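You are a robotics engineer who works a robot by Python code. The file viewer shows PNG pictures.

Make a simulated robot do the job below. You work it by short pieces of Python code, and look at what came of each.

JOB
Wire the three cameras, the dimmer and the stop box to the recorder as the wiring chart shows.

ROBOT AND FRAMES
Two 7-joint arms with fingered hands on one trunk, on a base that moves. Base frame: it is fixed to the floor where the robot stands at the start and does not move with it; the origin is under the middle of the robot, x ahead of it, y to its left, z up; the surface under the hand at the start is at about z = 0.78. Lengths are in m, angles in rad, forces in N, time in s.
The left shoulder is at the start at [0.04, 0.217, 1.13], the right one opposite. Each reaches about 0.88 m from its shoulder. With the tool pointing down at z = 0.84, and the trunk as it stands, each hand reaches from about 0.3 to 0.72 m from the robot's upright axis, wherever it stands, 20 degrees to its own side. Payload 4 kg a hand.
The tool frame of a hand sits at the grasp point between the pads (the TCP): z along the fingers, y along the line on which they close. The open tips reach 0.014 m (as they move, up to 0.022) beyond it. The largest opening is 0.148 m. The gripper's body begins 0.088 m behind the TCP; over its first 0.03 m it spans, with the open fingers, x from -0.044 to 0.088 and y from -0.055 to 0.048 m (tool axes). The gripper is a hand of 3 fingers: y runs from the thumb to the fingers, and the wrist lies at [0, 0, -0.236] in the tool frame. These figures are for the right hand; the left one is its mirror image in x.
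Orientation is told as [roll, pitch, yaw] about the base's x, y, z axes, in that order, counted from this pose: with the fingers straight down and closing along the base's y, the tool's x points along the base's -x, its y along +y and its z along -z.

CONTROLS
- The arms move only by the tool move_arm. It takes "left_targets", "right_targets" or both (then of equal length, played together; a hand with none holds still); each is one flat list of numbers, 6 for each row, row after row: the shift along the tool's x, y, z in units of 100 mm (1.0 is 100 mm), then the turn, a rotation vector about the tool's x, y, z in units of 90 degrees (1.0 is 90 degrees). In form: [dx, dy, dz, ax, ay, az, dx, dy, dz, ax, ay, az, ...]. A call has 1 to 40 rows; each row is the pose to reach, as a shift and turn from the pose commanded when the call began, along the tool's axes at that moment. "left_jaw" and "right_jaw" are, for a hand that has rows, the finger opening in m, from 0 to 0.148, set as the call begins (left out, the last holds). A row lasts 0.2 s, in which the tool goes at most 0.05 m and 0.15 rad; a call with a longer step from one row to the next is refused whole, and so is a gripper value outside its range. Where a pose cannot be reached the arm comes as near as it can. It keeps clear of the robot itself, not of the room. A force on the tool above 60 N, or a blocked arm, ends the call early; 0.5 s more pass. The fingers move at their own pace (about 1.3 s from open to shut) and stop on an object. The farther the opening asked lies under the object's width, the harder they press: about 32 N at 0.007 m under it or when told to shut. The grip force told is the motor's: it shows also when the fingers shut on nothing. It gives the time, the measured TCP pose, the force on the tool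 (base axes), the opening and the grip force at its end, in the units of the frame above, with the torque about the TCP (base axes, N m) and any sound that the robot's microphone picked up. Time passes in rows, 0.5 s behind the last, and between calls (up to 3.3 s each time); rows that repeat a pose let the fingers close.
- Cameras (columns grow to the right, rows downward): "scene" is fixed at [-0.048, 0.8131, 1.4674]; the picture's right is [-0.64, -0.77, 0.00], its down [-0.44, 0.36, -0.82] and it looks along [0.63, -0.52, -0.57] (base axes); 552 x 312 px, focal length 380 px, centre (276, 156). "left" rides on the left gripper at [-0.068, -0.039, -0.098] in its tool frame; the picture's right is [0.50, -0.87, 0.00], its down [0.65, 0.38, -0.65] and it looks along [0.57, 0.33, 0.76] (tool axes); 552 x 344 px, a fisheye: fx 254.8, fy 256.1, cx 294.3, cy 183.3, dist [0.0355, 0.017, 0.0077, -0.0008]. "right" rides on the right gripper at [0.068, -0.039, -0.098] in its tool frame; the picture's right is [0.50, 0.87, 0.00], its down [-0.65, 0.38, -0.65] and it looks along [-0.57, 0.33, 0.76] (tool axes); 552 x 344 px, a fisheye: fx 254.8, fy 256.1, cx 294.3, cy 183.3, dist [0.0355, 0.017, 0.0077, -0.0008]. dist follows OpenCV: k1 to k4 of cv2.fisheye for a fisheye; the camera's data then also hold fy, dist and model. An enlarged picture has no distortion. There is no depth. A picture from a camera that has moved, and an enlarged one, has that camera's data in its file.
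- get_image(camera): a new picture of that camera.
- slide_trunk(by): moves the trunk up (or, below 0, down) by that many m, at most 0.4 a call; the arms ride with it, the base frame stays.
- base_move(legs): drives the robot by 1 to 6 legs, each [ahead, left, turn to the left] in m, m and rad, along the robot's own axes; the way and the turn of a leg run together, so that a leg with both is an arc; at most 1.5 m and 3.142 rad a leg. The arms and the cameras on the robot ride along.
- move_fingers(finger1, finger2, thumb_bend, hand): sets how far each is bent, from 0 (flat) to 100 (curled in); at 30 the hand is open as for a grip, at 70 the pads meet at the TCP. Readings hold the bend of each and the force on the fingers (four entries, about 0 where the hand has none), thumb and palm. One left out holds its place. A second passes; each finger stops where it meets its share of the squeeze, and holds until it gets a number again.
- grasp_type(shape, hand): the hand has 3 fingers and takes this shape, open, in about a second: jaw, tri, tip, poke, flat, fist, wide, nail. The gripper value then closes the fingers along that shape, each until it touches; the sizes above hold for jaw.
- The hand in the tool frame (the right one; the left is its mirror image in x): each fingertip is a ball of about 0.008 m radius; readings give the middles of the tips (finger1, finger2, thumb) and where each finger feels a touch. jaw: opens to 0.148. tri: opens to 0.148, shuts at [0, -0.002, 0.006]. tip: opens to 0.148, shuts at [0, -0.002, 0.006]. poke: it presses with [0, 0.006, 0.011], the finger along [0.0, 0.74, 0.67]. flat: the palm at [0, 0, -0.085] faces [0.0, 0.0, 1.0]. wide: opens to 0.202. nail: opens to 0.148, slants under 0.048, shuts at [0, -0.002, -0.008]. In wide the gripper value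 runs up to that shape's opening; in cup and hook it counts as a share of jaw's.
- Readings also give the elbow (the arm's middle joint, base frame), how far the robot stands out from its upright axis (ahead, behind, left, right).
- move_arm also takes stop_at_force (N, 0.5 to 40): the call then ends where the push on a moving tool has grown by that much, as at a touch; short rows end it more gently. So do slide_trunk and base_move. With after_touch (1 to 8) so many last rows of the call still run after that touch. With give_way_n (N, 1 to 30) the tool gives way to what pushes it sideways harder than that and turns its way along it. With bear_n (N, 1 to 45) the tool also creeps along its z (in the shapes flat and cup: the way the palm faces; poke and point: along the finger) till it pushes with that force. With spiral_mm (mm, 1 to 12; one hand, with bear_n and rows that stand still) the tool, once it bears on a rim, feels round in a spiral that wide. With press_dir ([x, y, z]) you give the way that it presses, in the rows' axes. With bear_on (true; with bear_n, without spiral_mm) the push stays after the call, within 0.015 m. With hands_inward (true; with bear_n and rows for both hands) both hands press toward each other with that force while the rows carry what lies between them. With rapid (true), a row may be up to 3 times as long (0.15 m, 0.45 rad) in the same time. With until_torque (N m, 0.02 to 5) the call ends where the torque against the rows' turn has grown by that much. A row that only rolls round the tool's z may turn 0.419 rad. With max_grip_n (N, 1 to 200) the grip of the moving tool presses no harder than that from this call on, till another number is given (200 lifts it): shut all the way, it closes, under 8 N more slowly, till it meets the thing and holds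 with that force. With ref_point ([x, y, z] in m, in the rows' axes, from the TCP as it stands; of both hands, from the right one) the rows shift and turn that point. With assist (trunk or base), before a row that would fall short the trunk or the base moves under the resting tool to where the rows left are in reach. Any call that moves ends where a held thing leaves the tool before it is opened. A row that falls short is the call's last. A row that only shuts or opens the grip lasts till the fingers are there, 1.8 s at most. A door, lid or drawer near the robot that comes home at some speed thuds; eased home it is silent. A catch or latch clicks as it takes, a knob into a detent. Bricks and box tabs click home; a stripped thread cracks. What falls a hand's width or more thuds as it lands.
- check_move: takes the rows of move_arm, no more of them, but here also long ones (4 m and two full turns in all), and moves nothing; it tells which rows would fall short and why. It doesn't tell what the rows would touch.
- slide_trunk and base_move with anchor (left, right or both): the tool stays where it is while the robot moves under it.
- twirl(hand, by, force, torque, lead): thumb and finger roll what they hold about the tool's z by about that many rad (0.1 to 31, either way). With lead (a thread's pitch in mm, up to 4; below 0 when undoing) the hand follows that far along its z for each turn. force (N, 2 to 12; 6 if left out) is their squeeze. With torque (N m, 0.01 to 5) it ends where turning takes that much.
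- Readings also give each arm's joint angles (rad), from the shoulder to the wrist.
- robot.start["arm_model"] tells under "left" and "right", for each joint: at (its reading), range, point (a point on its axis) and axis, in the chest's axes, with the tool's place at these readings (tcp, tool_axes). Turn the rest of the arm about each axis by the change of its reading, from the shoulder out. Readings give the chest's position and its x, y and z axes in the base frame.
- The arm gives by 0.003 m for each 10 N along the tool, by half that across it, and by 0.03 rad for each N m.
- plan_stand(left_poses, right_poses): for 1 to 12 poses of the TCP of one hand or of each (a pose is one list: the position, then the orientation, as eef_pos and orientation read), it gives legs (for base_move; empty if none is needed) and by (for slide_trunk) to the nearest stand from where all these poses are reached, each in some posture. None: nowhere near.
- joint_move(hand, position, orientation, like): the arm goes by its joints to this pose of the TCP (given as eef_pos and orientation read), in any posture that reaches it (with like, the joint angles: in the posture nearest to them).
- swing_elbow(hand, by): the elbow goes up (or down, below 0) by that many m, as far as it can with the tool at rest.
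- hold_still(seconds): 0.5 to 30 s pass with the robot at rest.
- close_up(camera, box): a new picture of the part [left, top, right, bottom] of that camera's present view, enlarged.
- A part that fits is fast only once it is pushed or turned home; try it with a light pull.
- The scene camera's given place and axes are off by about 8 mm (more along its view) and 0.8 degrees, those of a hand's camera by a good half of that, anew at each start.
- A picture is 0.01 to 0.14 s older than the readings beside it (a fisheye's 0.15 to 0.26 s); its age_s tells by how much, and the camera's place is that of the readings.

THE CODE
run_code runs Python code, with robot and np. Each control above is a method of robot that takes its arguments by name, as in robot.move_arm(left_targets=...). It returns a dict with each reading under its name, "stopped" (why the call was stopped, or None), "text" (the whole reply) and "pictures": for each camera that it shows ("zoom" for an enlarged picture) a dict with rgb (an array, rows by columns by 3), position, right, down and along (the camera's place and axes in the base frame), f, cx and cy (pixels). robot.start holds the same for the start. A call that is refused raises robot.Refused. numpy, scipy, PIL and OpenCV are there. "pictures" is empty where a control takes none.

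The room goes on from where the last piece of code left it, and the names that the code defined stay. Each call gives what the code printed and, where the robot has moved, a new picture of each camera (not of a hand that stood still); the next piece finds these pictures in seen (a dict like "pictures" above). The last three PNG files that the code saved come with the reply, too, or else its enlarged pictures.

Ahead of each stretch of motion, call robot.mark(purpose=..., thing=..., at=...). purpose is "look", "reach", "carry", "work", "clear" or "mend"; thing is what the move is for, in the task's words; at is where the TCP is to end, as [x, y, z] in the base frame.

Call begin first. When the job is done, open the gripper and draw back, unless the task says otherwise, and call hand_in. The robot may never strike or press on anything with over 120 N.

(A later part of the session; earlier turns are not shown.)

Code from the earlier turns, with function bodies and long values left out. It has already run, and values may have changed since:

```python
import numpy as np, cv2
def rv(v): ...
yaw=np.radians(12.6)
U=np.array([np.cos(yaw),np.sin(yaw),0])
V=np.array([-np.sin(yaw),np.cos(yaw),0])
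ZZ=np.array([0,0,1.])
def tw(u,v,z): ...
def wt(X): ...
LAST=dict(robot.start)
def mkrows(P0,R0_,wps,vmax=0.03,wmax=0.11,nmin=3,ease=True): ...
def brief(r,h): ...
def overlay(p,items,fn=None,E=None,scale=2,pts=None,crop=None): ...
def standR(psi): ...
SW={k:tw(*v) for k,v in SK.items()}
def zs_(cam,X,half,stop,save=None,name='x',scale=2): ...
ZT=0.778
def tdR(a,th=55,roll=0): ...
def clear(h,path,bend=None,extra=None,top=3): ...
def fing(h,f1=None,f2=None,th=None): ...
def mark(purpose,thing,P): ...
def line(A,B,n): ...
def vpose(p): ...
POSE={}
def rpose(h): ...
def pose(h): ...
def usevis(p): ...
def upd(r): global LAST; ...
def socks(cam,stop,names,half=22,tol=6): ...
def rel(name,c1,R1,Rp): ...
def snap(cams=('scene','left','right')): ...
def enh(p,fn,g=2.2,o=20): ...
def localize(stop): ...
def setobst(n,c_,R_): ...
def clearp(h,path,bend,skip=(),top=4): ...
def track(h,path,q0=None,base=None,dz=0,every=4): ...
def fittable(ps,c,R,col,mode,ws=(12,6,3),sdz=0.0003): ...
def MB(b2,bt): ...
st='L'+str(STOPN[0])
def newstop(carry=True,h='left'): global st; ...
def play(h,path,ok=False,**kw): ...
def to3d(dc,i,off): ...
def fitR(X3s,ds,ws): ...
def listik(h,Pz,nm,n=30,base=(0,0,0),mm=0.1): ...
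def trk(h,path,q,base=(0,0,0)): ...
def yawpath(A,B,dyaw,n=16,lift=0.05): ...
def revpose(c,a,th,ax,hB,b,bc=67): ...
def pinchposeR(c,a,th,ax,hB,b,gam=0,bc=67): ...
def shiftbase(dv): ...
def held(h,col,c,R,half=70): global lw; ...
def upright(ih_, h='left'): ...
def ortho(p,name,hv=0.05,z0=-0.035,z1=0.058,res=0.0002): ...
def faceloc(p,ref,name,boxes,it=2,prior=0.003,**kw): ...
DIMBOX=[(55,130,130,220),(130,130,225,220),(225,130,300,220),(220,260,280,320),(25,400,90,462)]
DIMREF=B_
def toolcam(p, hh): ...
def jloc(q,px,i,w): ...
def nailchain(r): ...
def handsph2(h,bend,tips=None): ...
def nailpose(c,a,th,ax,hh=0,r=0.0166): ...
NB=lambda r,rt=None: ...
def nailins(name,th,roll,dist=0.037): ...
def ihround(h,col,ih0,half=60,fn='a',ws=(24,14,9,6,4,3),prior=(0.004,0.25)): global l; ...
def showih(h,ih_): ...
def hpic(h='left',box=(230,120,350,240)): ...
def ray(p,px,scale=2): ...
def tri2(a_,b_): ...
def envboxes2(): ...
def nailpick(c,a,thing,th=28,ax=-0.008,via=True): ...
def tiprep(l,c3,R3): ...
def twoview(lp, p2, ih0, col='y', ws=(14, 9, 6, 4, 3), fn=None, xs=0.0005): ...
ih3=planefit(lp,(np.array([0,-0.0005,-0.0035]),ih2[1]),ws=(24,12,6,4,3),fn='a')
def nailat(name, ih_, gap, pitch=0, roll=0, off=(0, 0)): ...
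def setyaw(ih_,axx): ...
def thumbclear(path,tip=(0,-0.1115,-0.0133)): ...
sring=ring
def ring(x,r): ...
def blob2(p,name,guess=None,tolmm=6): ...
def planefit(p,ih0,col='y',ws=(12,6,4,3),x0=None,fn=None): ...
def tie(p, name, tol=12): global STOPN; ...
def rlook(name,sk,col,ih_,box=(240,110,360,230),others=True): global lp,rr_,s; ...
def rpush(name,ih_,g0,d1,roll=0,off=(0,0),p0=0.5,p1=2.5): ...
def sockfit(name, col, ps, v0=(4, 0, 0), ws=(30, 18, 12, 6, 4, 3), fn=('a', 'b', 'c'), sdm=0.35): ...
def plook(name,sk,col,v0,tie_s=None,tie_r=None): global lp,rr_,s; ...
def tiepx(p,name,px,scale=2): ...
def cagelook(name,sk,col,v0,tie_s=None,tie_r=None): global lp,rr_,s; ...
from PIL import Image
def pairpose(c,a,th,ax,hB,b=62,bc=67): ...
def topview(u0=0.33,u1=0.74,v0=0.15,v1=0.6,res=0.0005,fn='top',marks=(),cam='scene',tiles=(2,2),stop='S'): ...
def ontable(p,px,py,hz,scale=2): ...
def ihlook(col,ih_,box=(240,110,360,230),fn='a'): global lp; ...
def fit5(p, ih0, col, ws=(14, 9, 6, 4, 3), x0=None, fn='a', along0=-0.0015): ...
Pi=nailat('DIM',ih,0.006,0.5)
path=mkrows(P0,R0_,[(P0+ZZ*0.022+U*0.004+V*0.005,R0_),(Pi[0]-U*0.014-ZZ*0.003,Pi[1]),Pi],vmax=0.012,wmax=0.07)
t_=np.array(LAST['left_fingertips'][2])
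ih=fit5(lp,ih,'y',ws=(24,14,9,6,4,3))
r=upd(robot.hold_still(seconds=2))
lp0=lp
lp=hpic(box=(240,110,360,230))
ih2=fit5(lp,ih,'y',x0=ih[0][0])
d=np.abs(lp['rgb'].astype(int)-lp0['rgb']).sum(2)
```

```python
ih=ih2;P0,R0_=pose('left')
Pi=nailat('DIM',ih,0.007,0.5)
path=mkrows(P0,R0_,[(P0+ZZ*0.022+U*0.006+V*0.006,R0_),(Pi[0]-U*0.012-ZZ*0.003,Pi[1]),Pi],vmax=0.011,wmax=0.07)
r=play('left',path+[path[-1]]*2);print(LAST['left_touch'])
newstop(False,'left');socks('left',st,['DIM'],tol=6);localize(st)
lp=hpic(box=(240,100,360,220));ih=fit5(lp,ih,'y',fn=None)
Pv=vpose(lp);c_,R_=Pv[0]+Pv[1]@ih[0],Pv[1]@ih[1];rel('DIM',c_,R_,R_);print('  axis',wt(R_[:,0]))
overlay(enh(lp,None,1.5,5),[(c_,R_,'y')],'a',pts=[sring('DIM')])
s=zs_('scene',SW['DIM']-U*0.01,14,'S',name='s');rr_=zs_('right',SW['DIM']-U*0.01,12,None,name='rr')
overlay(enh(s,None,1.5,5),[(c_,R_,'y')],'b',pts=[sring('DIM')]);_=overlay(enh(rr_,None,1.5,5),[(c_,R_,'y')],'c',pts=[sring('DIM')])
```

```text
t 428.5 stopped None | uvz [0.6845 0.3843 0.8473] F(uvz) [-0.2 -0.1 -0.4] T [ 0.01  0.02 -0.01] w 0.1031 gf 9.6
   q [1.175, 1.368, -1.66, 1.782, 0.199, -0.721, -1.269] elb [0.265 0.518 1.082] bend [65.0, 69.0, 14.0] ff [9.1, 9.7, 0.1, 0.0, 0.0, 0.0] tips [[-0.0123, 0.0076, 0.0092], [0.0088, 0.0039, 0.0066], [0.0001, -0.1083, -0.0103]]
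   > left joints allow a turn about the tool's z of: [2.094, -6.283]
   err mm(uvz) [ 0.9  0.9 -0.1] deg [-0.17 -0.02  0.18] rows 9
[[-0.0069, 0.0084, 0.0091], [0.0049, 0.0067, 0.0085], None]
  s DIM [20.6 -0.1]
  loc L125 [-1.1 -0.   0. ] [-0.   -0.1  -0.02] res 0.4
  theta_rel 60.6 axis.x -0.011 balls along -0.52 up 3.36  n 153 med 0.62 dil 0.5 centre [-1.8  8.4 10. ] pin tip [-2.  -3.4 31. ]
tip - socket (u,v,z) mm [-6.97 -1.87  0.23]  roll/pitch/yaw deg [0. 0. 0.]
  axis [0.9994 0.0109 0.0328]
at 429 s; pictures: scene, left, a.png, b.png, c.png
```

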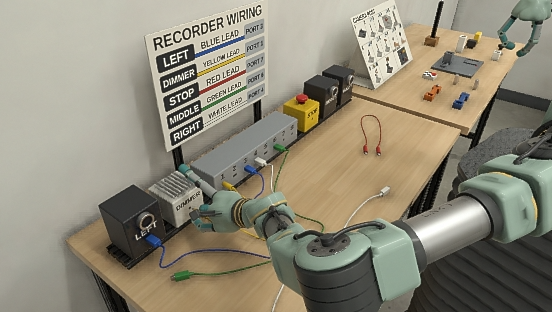

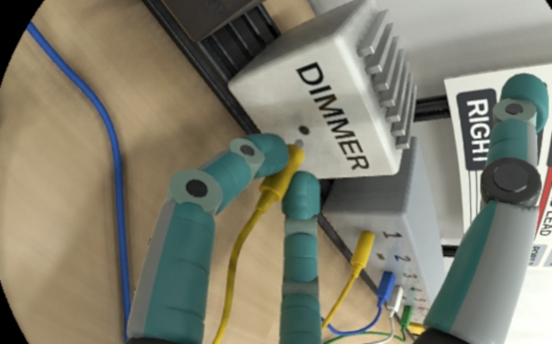

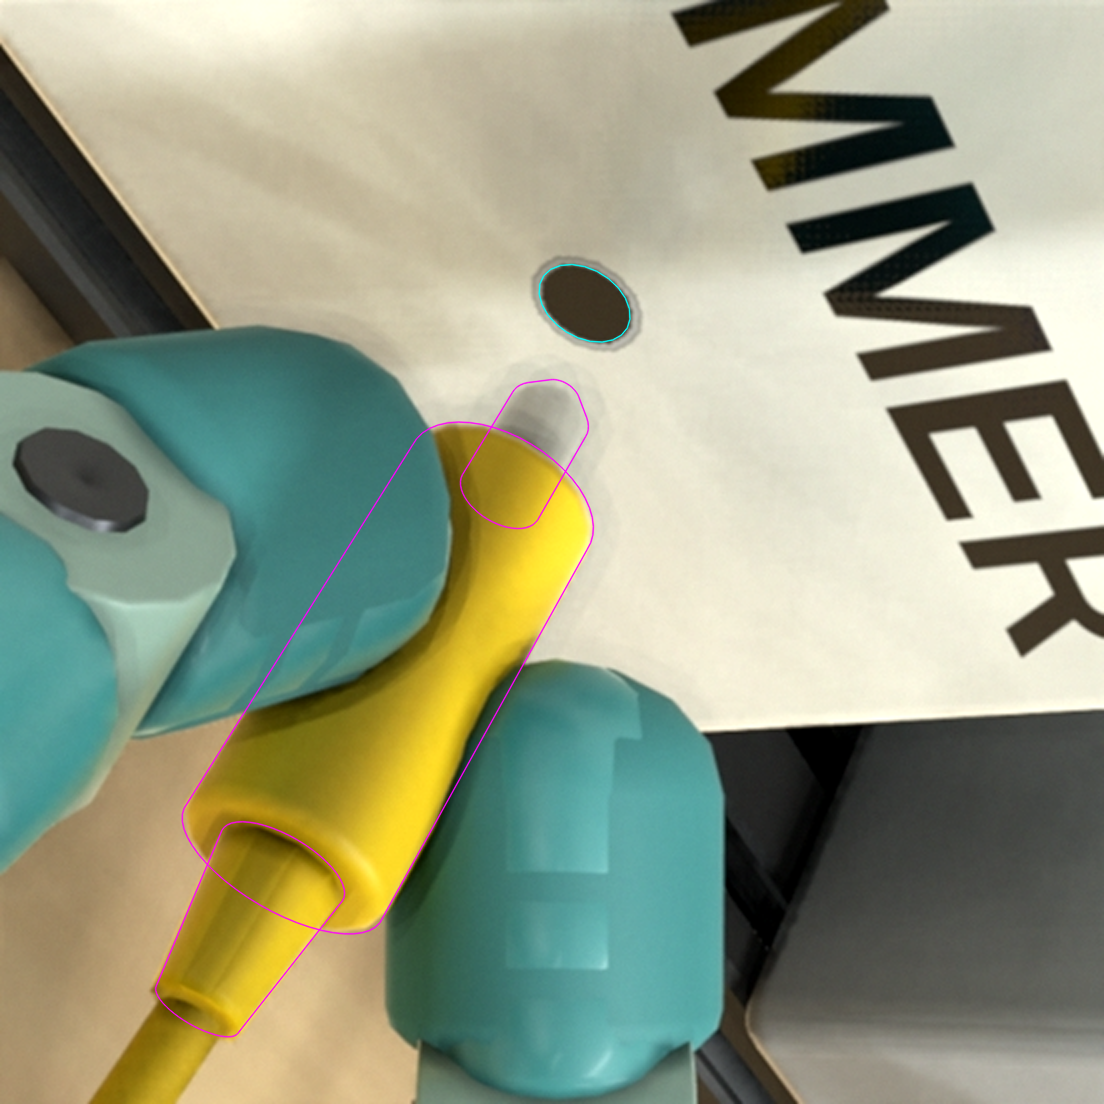

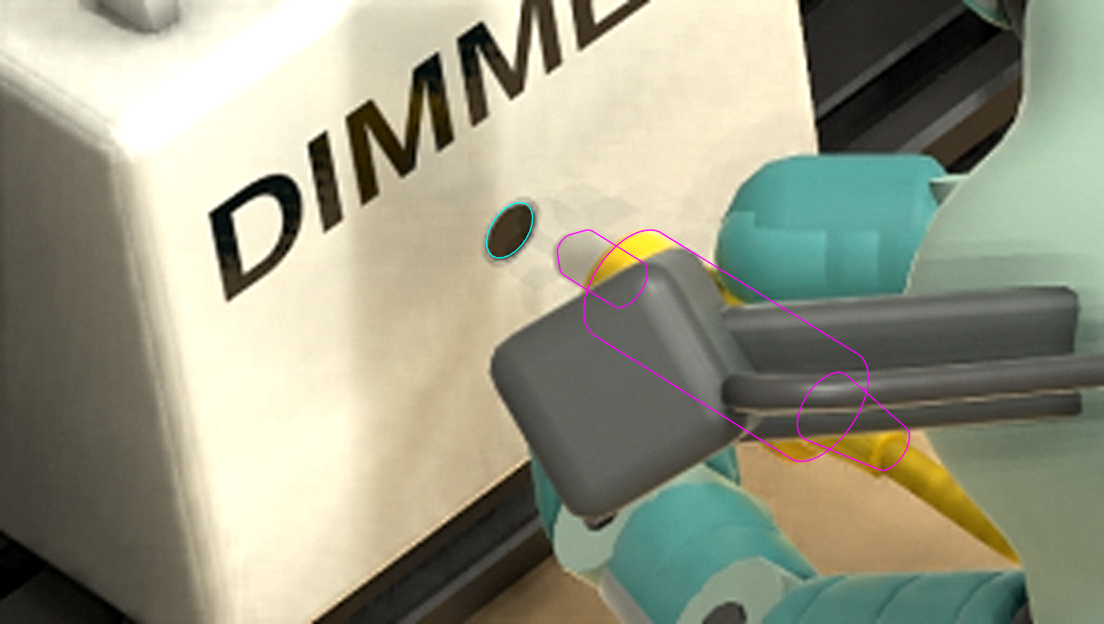

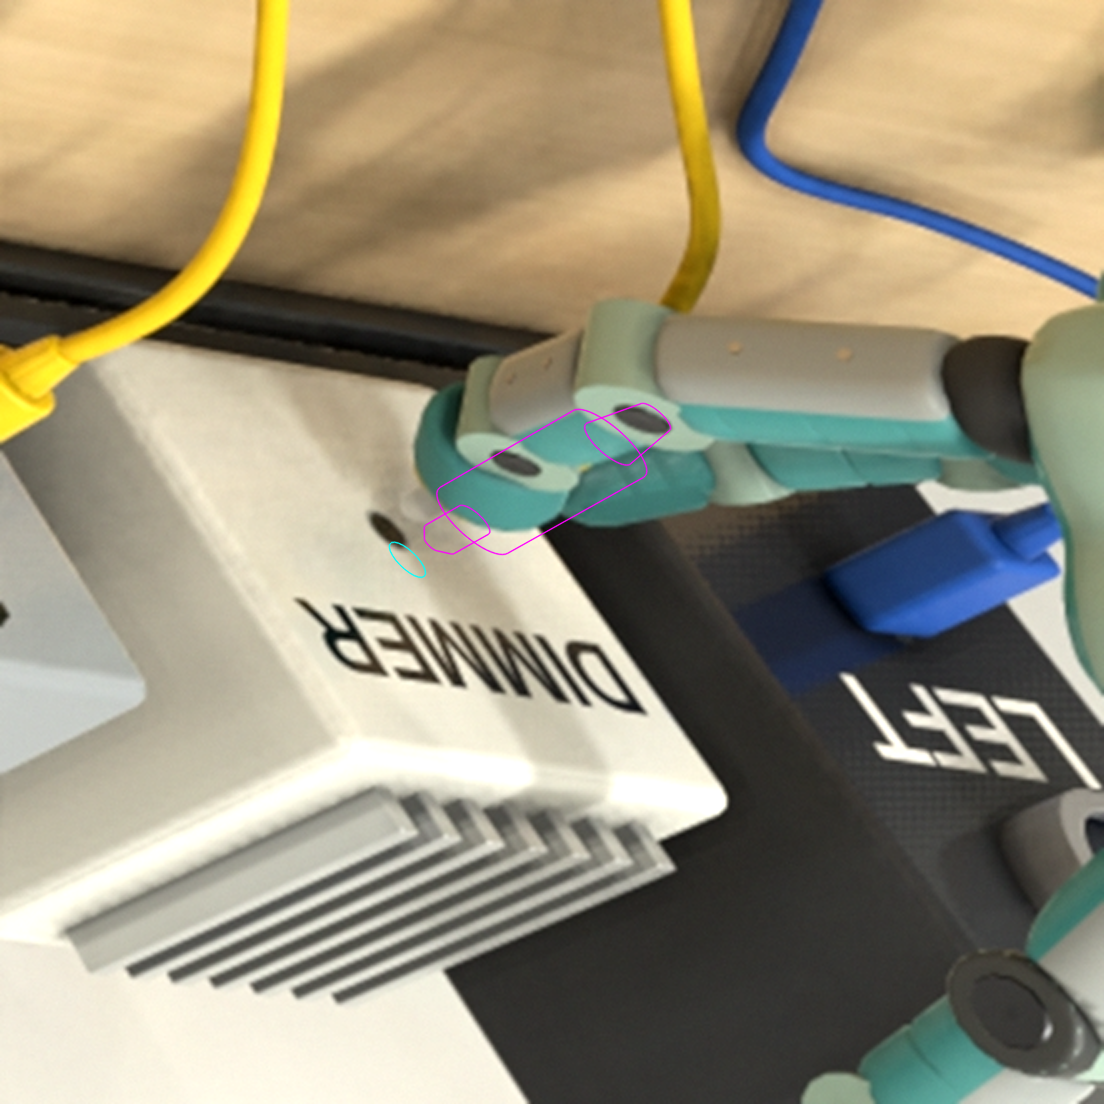

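```python
rr_=zs_('right',SW['DIM']-U*0.008+ZZ*(-0.003),7,None,name='rr');tie(rr_,'DIM');TRD=rr_['stop']
im=overlay(enh(rr_,None,2.2,5),[(c_,R_,'y')],None,pts=[sring('DIM')]);raw=cv2.resize(enh(rr_,None,2.2,5)['rgb'],im.shape[1::-1],interpolation=cv2.INTER_CUBIC)
Image.fromarray(np.hstack([im[300:800,300:850],raw[300:800,300:850]])).save('d3.png')
s=zs_('scene',SW['DIM']-U*0.008,8,'S',name='s');tie(s,'DIM');TSD=s['stop']
im=overlay(s,[(c_,R_,'y')],None,pts=[sring('DIM')]);raw=cv2.resize(s['rgb'],im.shape[1::-1],interpolation=cv2.INTER_CUBIC)
Image.fromarray(np.hstack([im[100:500,300:850],raw[100:500,300:850]])).save('d4.png')
```

```text
tied right [-3.54 -5.52]
  tied scene [0.11 0.24]
at 429 s; pictures: d3.png, d4.png
```

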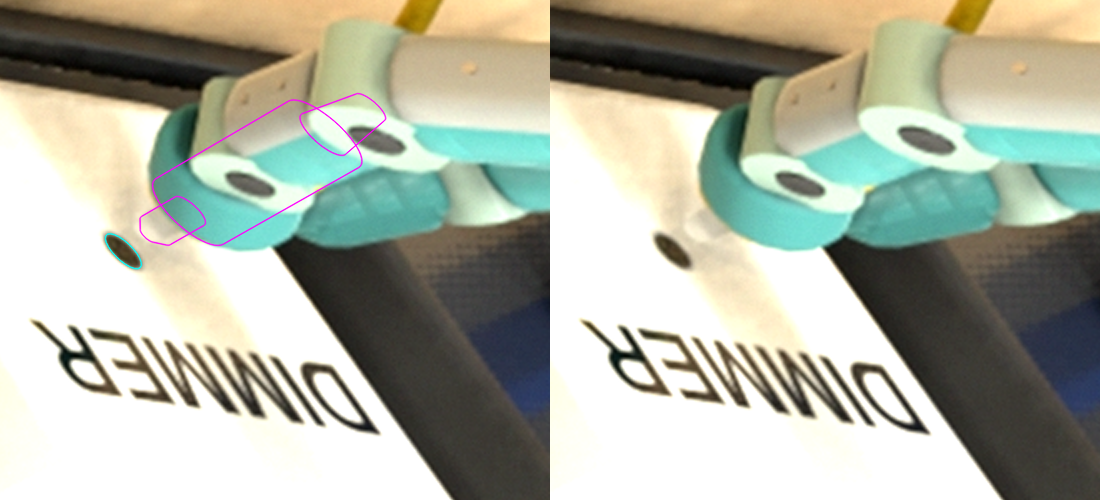

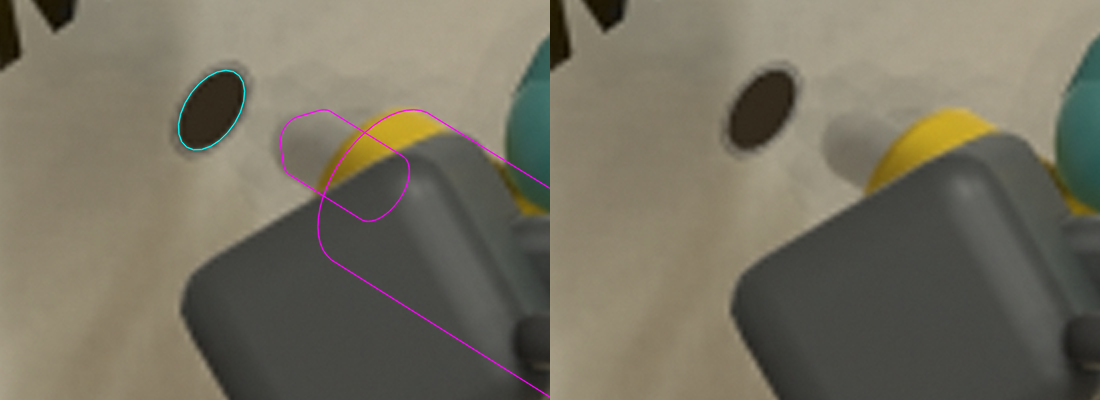

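```python
usevis(lp);P0,R0_=pose('left')
A=nailat('DIM',ih,0.0035,0.8);M=nailat('DIM',ih,-0.0015,0.8);B=nailat('DIM',ih,-0.005,1.0,off=(-0.0005,0.0002))
path=line((P0,R0_),A,3)+[A]+line(A,M,3)+line(M,B,2)+[B,B]
mark('work','yellow plug into the dimmer',B[0])
r=play('left',path);print(LAST['left_touch'],LAST['left_mean force'])
def dimlook(v0):
    global lp,s
    newstop(True,'left');lf=zs_('left',SW['DIM']+ZZ*0.015,70,st,name='lf');faceloc(lf,DIMREF,'DIM',DIMBOX[:3])
    lp=hpic(box=(240,100,360,220));s=zs_('scene',SW['DIM']-U*0.008,12,'S',name='s');s['stop']=TSD
    return sockfit('DIM','y',[lp,s],v0=v0,ws=(24,18,12,6,4,3))
cS,RS,vS=dimlook((2,1,0))
ih3=fit5(lp,ih,'y',fn=None);Pv=vpose(lp);c_,R_=Pv[0]+Pv[1]@ih3[0],Pv[1]@ih3[1];rel('DIM',c_,R_,R_);print('  axis',wt(R_[:,0]))
```

```text
visual-read tcp mm [-0.1 -1.  -1.7] [-0.11 -0.04  0.  ]
t 430.6 stopped stopped in row 9 (left hand): the held thing left the tool; the commanded pose is now the measured one | uvz [0.6915 0.3853 0.8484] F(uvz) [ 0.2  0.9 -0.1] T [-0.02  0.01  0.  ] w 0.0987 gf 0.1
   q [1.203, 1.356, -1.667, 1.742, 0.248, -0.677, -1.337] elb [0.27  0.519 1.082] bend [73.0, 67.0, 14.0] ff [0.1, 0.1, 0.0, 0.0, 0.1, 0.0] tips [[0.0013, 0.0052, 0.0027], [0.0123, 0.0049, 0.0087], [0.0001, -0.1083, -0.0103]]
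   > left joints allow a turn about the tool's z of: [2.094, -6.283]
   > stopped in row 9 (left hand): the held thing left the tool; the commanded pose is now the measured one
   err mm(uvz) [-5.2 -0.7  0.7] deg [ 0.02  0.16 -0.04] rows 11
Traceback (most recent call last):
  File "code401", line 5, in <module>
    r=play('left',path);print(LAST['left_touch'],LAST['left_mean force'])
  File "code274", line 5, in play
    if r['stopped'] and not ok: raise Stop(r['stopped'])
                                ^^^^^^^^^^^^^^^^^^^^^^^^
Stop: stopped in row 9 (left hand): the held thing left the tool; the commanded pose is now the measured one
at 431 s; pictures: scene, left
```

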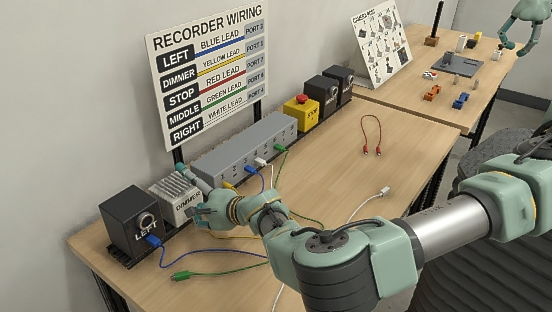

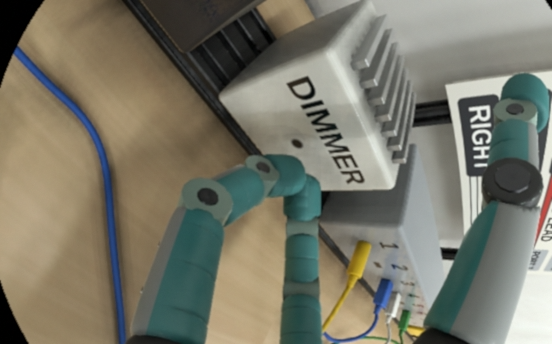

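```python
snap();topview(0.42,0.74,0.2,0.58,0.0004,'top2')
z=zs_('right',tw(0.66,0.37,0.785),30,TRD,name='rr');Image.fromarray(z['rgb']).resize((1104,1104)).save('d5.png')
z=robot.close_up(camera='left',box=[100,120,400,344]);Image.fromarray(z['pictures']['zoom']['rgb']).save('d6.png')
```

```text
at 431 s; pictures: top2.png, d5.png, d6.png
```

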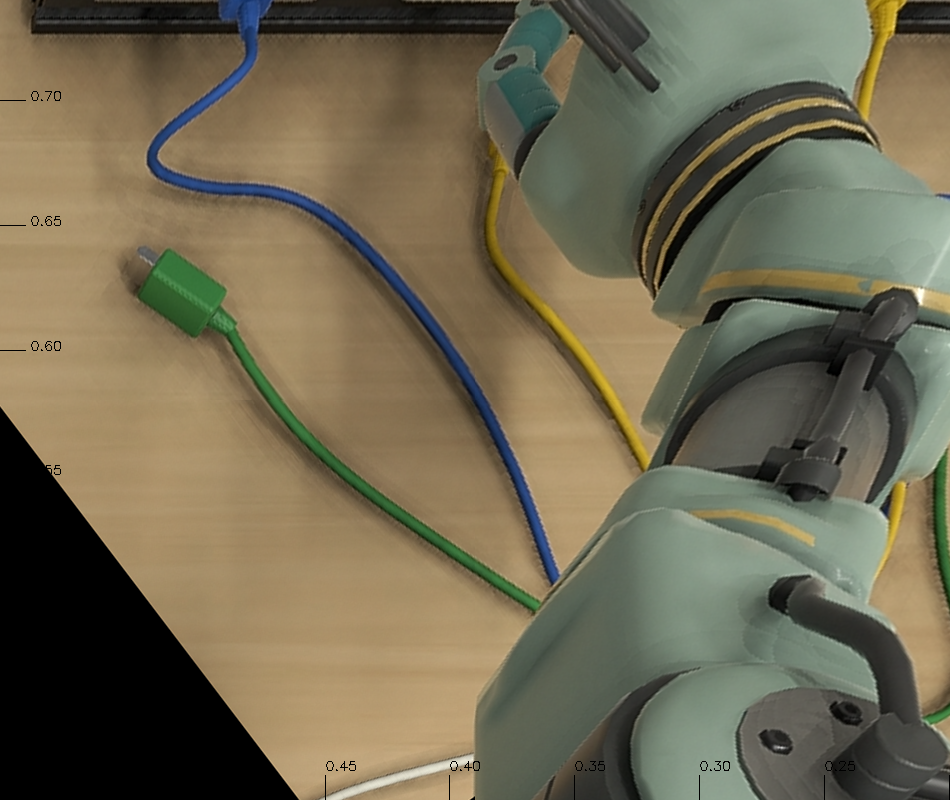

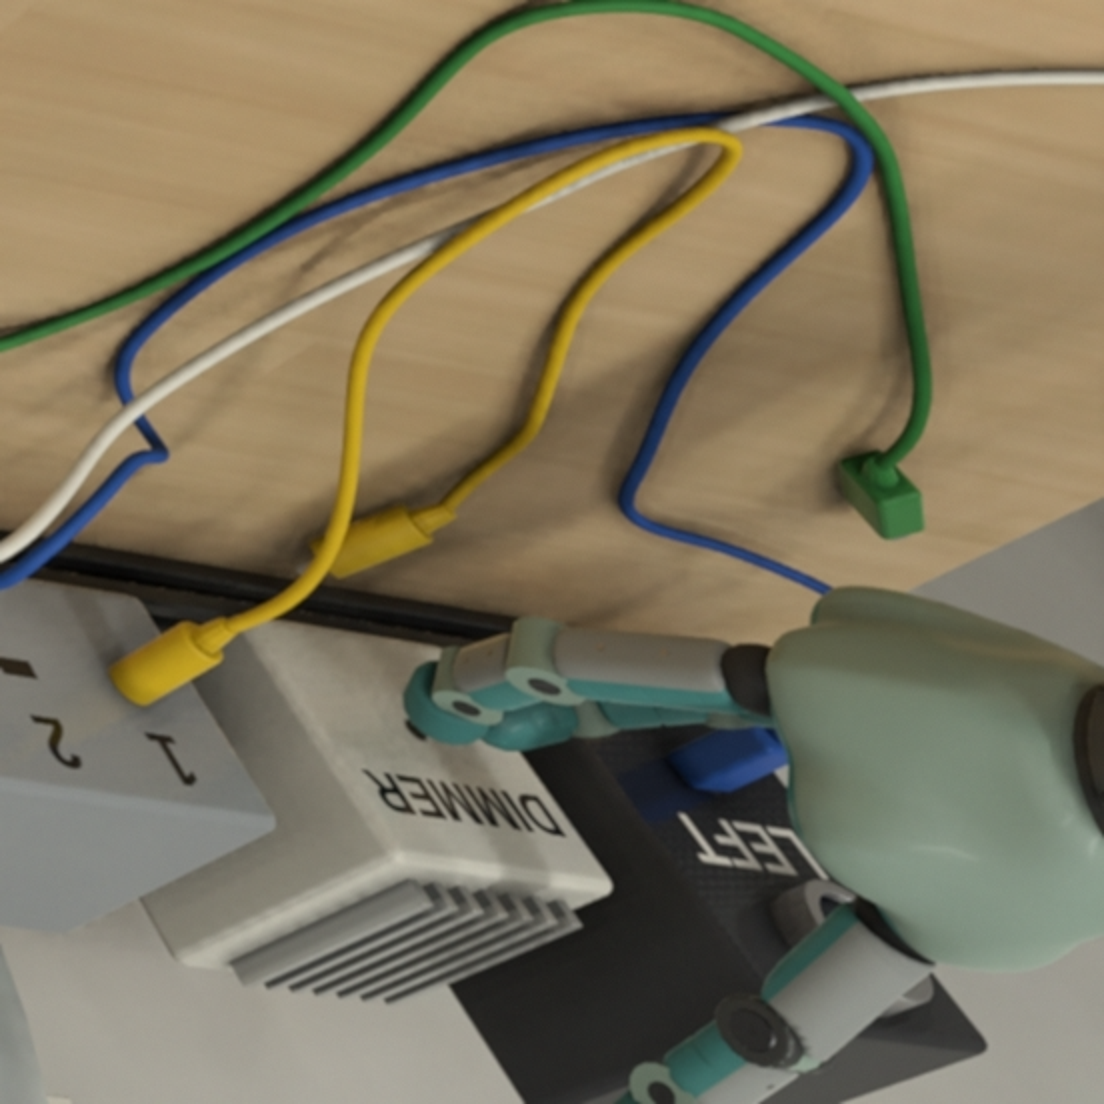

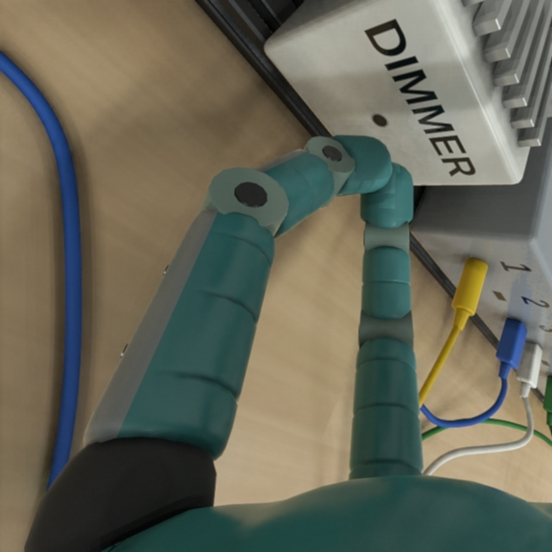

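```python
POSE.pop('left',None);P0,R0_=pose('left')
Ph=(tw(0.658,0.381,0.840),tdR(rv(ZZ*np.radians(-6))@U,59))
path=mkrows(P0,R0_,[Ph],vmax=0.012)
for b in (30,40,50): clear('left',[Ph],[62,62,b],top=1)
mark('mend','yellow plug for the dimmer',Ph[0])
r=play('left',path,max_grip_n=22)
r=fing('left',62,62,62)
if LAST['left_bend'][2]<58: r=fing('left',62,62,62)
newstop(False,'left');socks('left',st,['DIM'],tol=6);localize(st)
cy1=tw(0.694,0.378,ZT+0.0068);Ry1=standR(yaw+np.radians(-8))
pl=zs_('left',cy1,45,st,name='x');ps_=zs_('scene',cy1,16,'S',name='s');pr=zs_('right',cy1,12,TRD,name='rr')
overlay(pl,[(cy1,Ry1,'y')],'a');overlay(ps_,[(cy1,Ry1,'y')],'b');_=overlay(pr,[(cy1,Ry1,'y')],'c')
```

```text
clearance mm: [('dim', np.float64(16.5), 'thtip', 0)]
   clearance mm: [('dim', np.float64(14.7), 'thtip', 0)]
   clearance mm: [('dim', np.float64(23.9), 'thtip', 0)]
t 431.9 stopped None | uvz [0.6615 0.3816 0.8411] F(uvz) [-0.7 -0.8  0. ] T [ 0.    0.01 -0.04] w 0.1 gf 0.0
   q [1.199, 1.428, -1.693, 1.817, 0.255, -0.585, -1.435] elb [0.245 0.53  1.091] bend [73.0, 67.0, 19.0] ff [0.1, 0.0, 0.0, 0.1, 0.0, 0.0] tips [[0.0011, 0.0043, 0.0017], [0.0123, 0.0049, 0.0087], [-0.0004, -0.1093, -0.0113]]
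   > left joints allow a turn about the tool's z of: [1.92, -6.283]
   err mm(uvz) [3.5 0.6 1.1] deg [-0.04 -0.24 -0.01] rows 4
t 433.2 stopped None | uvz [0.6614 0.382  0.841 ] F(uvz) [-1.   0.5  0. ] T [-0.01 -0.01  0.01] w 0.0285 gf 0.0
   q [1.199, 1.429, -1.695, 1.815, 0.257, -0.585, -1.438] elb [0.244 0.532 1.092] bend [62.0, 62.0, 62.0] ff [0.1, 0.0, 0.1, 0.0, 0.1, 0.0] tips [[-0.0194, 0.0109, 0.0056], [0.0194, 0.0105, 0.006], [-0.0003, -0.0263, 0.0081]]
  s DIM [-1.1 -4.4]
  loc L126 [0.1 0.2 0.1] [-0.03  0.01  0.01] res 0.1
at 433 s; pictures: scene, left, a.png, b.png, c.png
```

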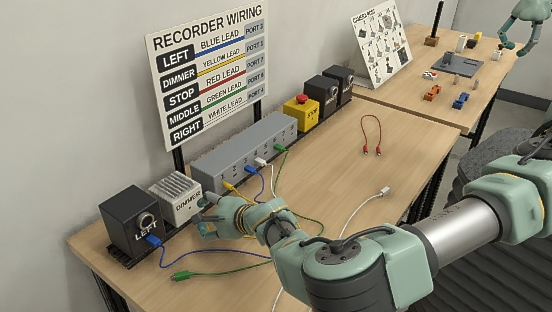

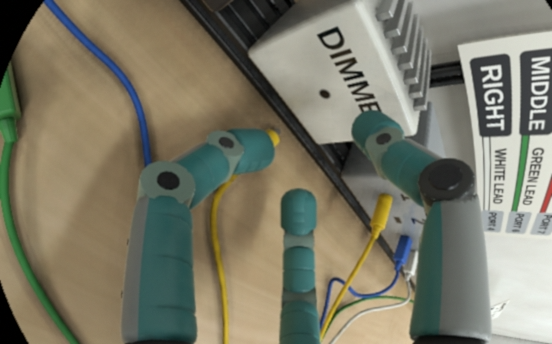

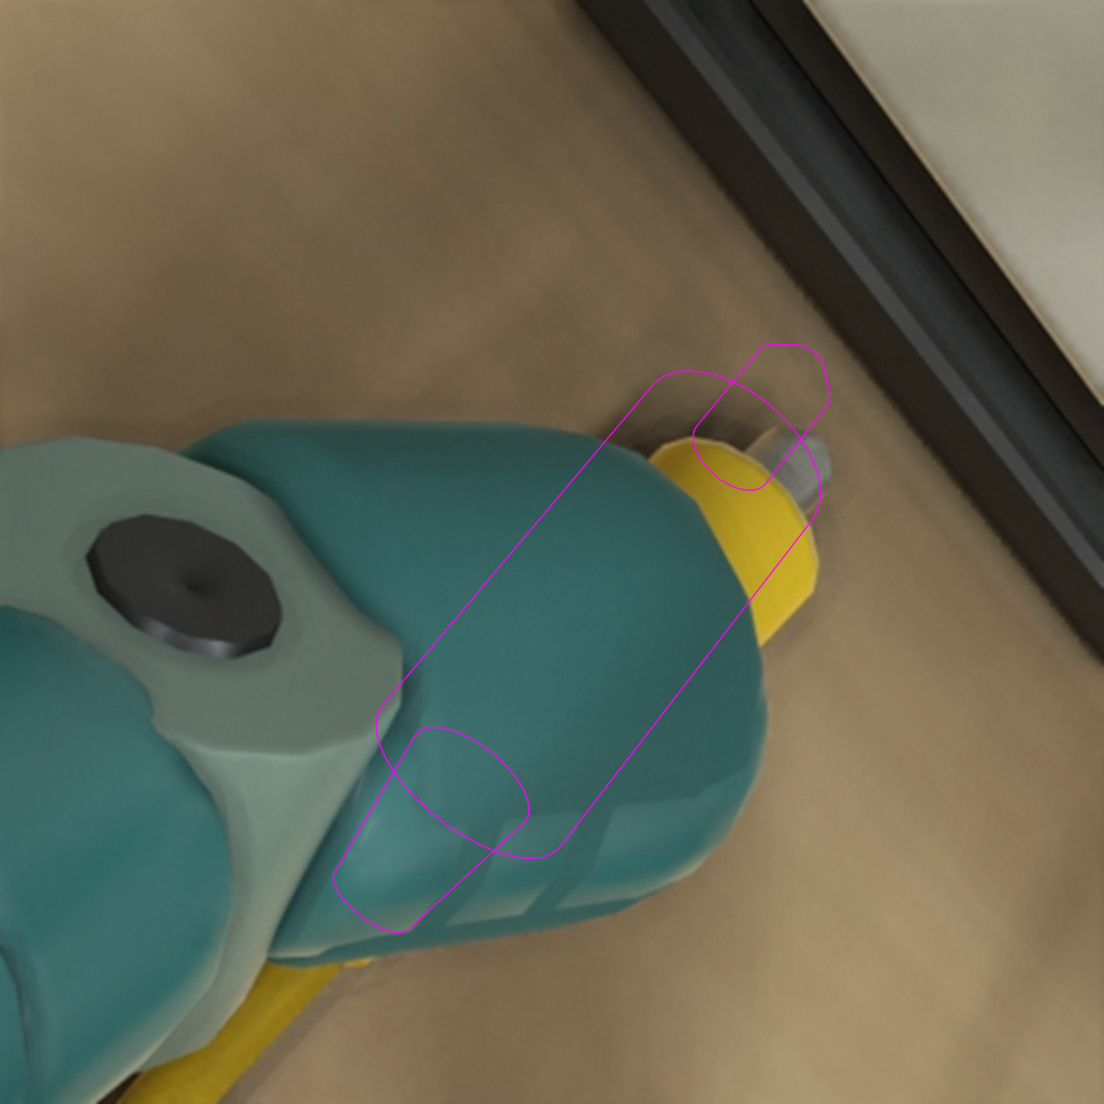

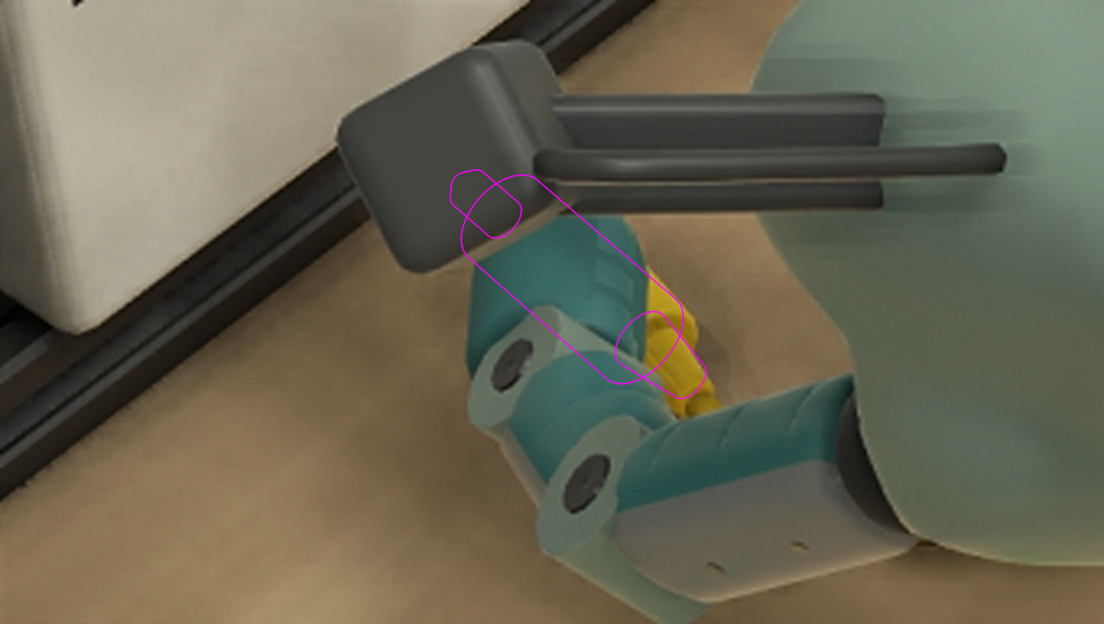

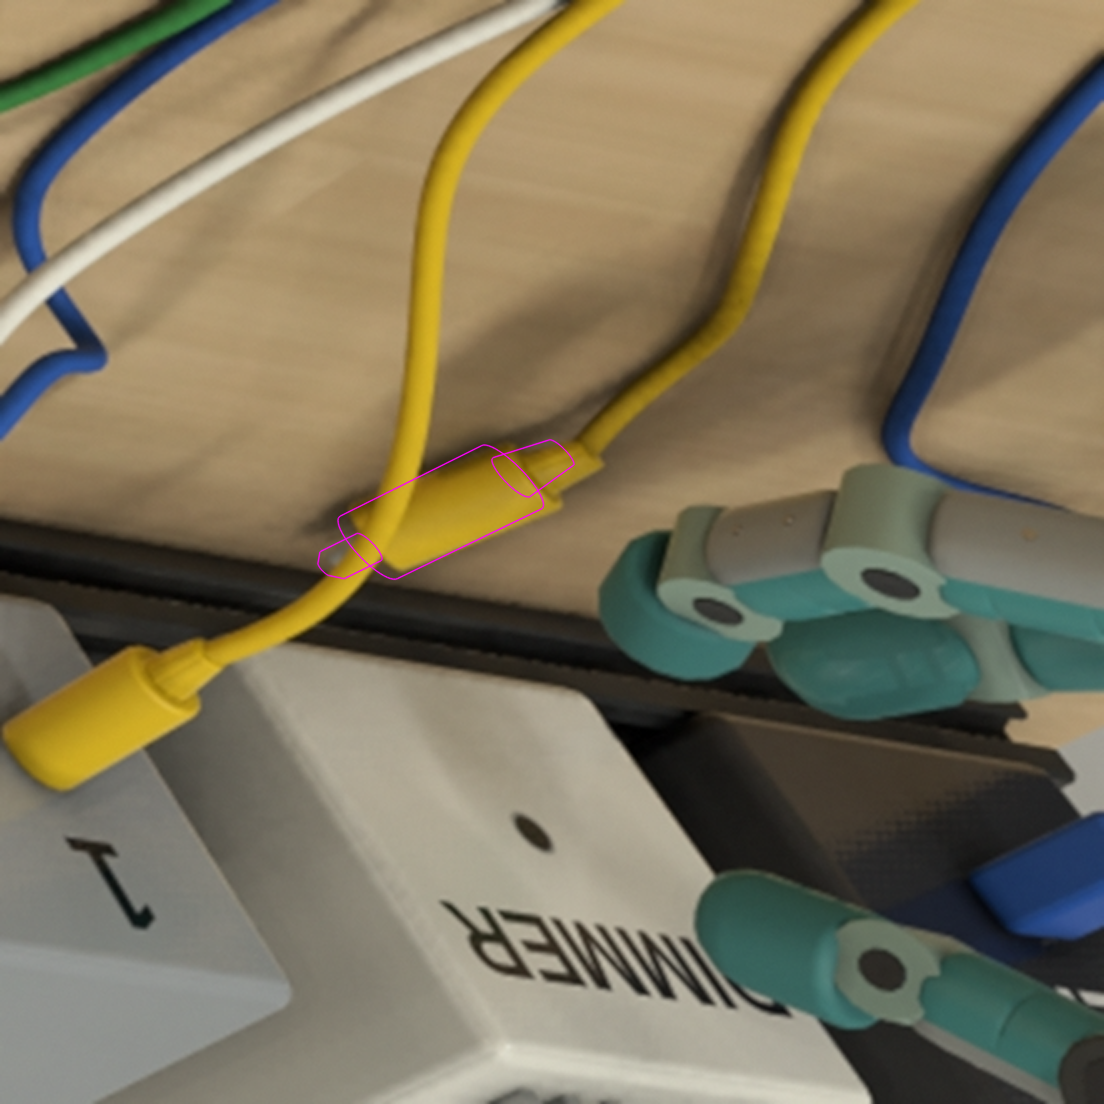

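```python
cy1=tw(0.691,0.3758,ZT+0.0068);Ry1=standR(yaw+np.radians(-15))
cy1,Ry1,Es=fittable([pl,ps_,pr],cy1,Ry1,'y','round',ws=(14,9,6,3));setobst('y1',cy1,Ry1)
POSE['left']=(LAST['clock'],vpose(pl));P0,R0_=pose('left');print(wt(P0),wt(rpose('left')[0]))
aD=Ry1[:,0];Pd=pairpose(cy1,aD,58,-0.005,0.0098)
path=mkrows(P0,R0_,[(Pd[0]+ZZ*0.016-aD*0.003,Pd[1]),(Pd[0]+ZZ*0.003,Pd[1])],vmax=0.009,wmax=0.07)+[(Pd[0]+ZZ*x_,Pd[1]) for x_ in (0.0005,-0.0015,-0.003,-0.0045)]
clearp('left',path,[62,62,62]);track('left',path,every=4);print(wt(path[-1][0]))
```

```text
table fit uvz [0.6907 0.3771 0.7855] yaw -14.3 dz 0.3 n [44, 48, 62] med 0.51
[0.661  0.3813 0.8391] [0.6614 0.382  0.841 ]
   plugs mm: [('y1', 5.8, 'f2ball', 5), ('g2', 49.9, 'f1base', 9), ('inLEFT', 54.1, 'cam', 9), ('y2', 75.7, 'f2dist', 2)]
   clearance mm: [('table', np.float64(-4.4), 'f1tip', 9), ('dim', np.float64(8.6), 'thtip', 6), ('rail', np.float64(17.5), 'thtip', 9)]
    3 [ 1.17  1.35 -1.71  1.6   0.14 -0.27 -1.55] elb [0.27 0.52 1.08] m 0.85 dq 0.04
    7 [ 1.07  1.32 -1.64  1.56  0.05 -0.25 -1.48] elb [0.27 0.52 1.07] m 0.93 dq 0.01
    9 [ 1.05  1.32 -1.62  1.55  0.03 -0.25 -1.47] elb [0.27 0.52 1.07] m 0.94 dq 0.01
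[0.6845 0.3787 0.7966]
at 433 s; pictures: none, as the robot has not moved
```

```python
path=path[:-1]+[(Pd[0]+ZZ*x_,Pd[1]) for x_ in (-0.0043,-0.0053)];Plow=path[-1]
mark('mend','yellow plug for the dimmer',Pd[0])
r=play('left',path);print(LAST['left_touch'])
if 2<wt(np.array(LAST['left_contact_force']))[2]<14:
    r=fing('left',69,69)
    if min(LAST['left_finger forces'][:2])<3.5: r=fing('left',69,69)
    print(LAST['left_touch'])
z=robot.close_up(camera='left',box=[230,100,370,240])
```

```text
t 436.1 stopped None | uvz [0.684  0.3785 0.8017] F(uvz) [1.4 1.  8.3] T [ 0.04  0.   -0.03] w 0.0238 gf 4.0
   q [1.066, 1.344, -1.614, 1.581, 0.063, -0.264, -1.496] elb [0.265 0.52  1.07 ] bend [62.0, 62.0, 62.0] ff [5.1, 3.7, 0.0, 0.0, 0.0, 0.0] tips [[-0.0192, 0.0104, 0.006], [0.0209, 0.0108, 0.0063], [-0.0005, -0.0229, 0.0063]]
   > left joints allow a turn about the tool's z of: [2.443, -6.283]
   err mm(uvz) [-0.9 -1.   4. ] deg [ 0.56 -0.13 -0.22] rows 11
[[-0.0223, 0.0174, 0.0108], [0.0227, 0.0178, 0.0102], None]
t 436.9 stopped None | uvz [0.6825 0.3796 0.797 ] F(uvz) [-0.5 -0.7  2.9] T [-0.01  0.01  0.01] w 0.0176 gf 1.0
   q [1.059, 1.342, -1.613, 1.58, 0.058, -0.264, -1.492] elb [0.266 0.52  1.07 ] bend [65.0, 64.0, 62.0] ff [1.6, 1.2, 0.0, 0.1, 0.0, 0.0] tips [[-0.0154, 0.0059, 0.0079], [0.0157, 0.0051, 0.0086], [-0.0005, -0.0229, 0.0063]]
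t 437.8 stopped None | uvz [0.6829 0.3797 0.7969] F(uvz) [ 0.1 -0.2  2.7] T [ 0.   -0.04  0.01] w 0.0159 gf 4.6
   q [1.058, 1.342, -1.611, 1.578, 0.058, -0.262, -1.492] elb [0.266 0.52  1.07 ] bend [66.0, 66.0, 63.0] ff [4.9, 4.9, 0.0, 0.0, 0.0, 0.0] tips [[-0.0134, 0.0053, 0.0073], [0.0121, 0.0055, 0.0073], [-0.0005, -0.0229, 0.0063]]
[[-0.0091, 0.0079, 0.009], [0.009, 0.0083, 0.0078], None]
at 438 s; pictures: scene, left, 1699_zoom.png
```

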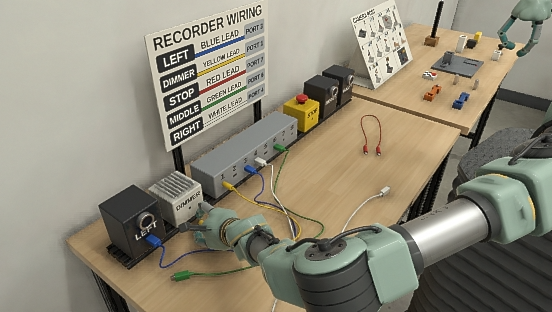

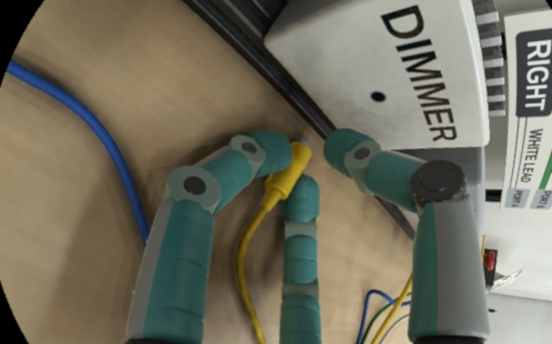

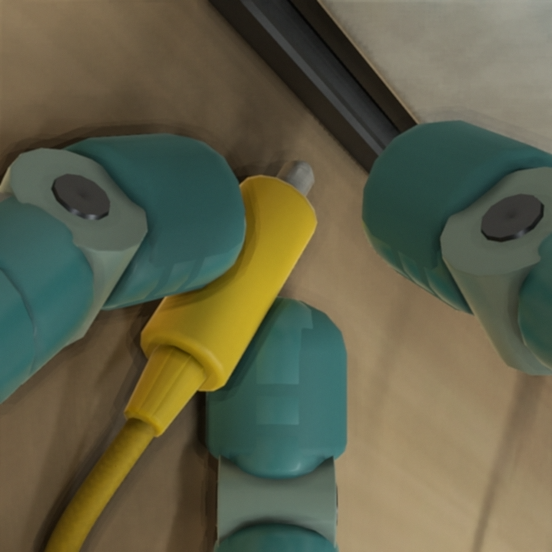

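```python
POSE['left']=(LAST['clock'],Plow);P0,R0_=pose('left')
cN=tw(0.650,0.366,cy1[2]);Rz=rv(ZZ*np.radians(16))
Pe=(cN+Rz@(P0-cy1)+ZZ*0.0015,Rz@R0_)
path=mkrows(P0,R0_,[(P0+ZZ*0.008-U*0.002,R0_),(Pe[0]+ZZ*0.007+U*0.002,Pe[1]),Pe],vmax=0.008,wmax=0.07)
mark('carry','yellow plug for the dimmer',Pe[0])
r=play('left',path+[path[-1]]);print(LAST['left_touch'])
r=fing('left',63,63)
newstop(False,'left');socks('left',st,['DIM'],tol=6);localize(st)
cy1=cN;Ry1=Rz@Ry1
pl=zs_('left',cy1,50,st,name='x')
cy1,Ry1,Es=fittable([pl],cy1,Ry1,'y','round',ws=(30,20,14,9,6,3));_=overlay(pl,[(cy1,Ry1,'y')],'a',Es[0]);setobst('y1',cy1,Ry1)
```

```text
t 439.8 stopped None | uvz [0.6422 0.3638 0.7994] F(uvz) [0.9 0.4 1.6] T [ 0.01 -0.04 -0.02] w 0.0181 gf 5.0
   q [0.997, 1.353, -1.578, 1.881, 0.213, -0.876, -1.18] elb [0.259 0.522 1.066] bend [66.0, 66.0, 63.0] ff [4.3, 4.0, 0.0, 0.0, 0.0, 0.1] tips [[-0.0118, 0.0079, 0.0068], [0.0124, 0.0075, 0.0077], [-0.0005, -0.0229, 0.0063]]
   > left joints allow a turn about the tool's z of: [2.269, -6.283]
   err mm(uvz) [ 0.2 -2.9  1. ] deg [-0.34  0.19  0.05] rows 9
[[-0.009, 0.0106, 0.0092], [0.0078, 0.0096, 0.0086], None]
t 440.7 stopped None | uvz [0.643  0.3652 0.8022] F(uvz) [0.3 0.7 7.3] T [-0.01  0.03 -0.03] w 0.0235 gf 4.2
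   q [0.998, 1.354, -1.578, 1.883, 0.215, -0.876, -1.182] elb [0.257 0.521 1.068] bend [62.0, 62.0, 63.0] ff [3.8, 3.6, 0.0, 0.1, 0.0, 0.0] tips [[-0.0194, 0.0114, 0.0076], [0.0178, 0.0107, 0.0073], [-0.0005, -0.0229, 0.0063]]
  s DIM [ 6.7 -2.1]
  loc L127 [-0.2  0.   0.1] [-0.01 -0.03 -0.01] res 0.1
  table fit uvz [0.6472 0.366  0.7854] yaw -1.9 dz 0.2 n [228] med 0.36
at 441 s; pictures: scene, left, a.png
```

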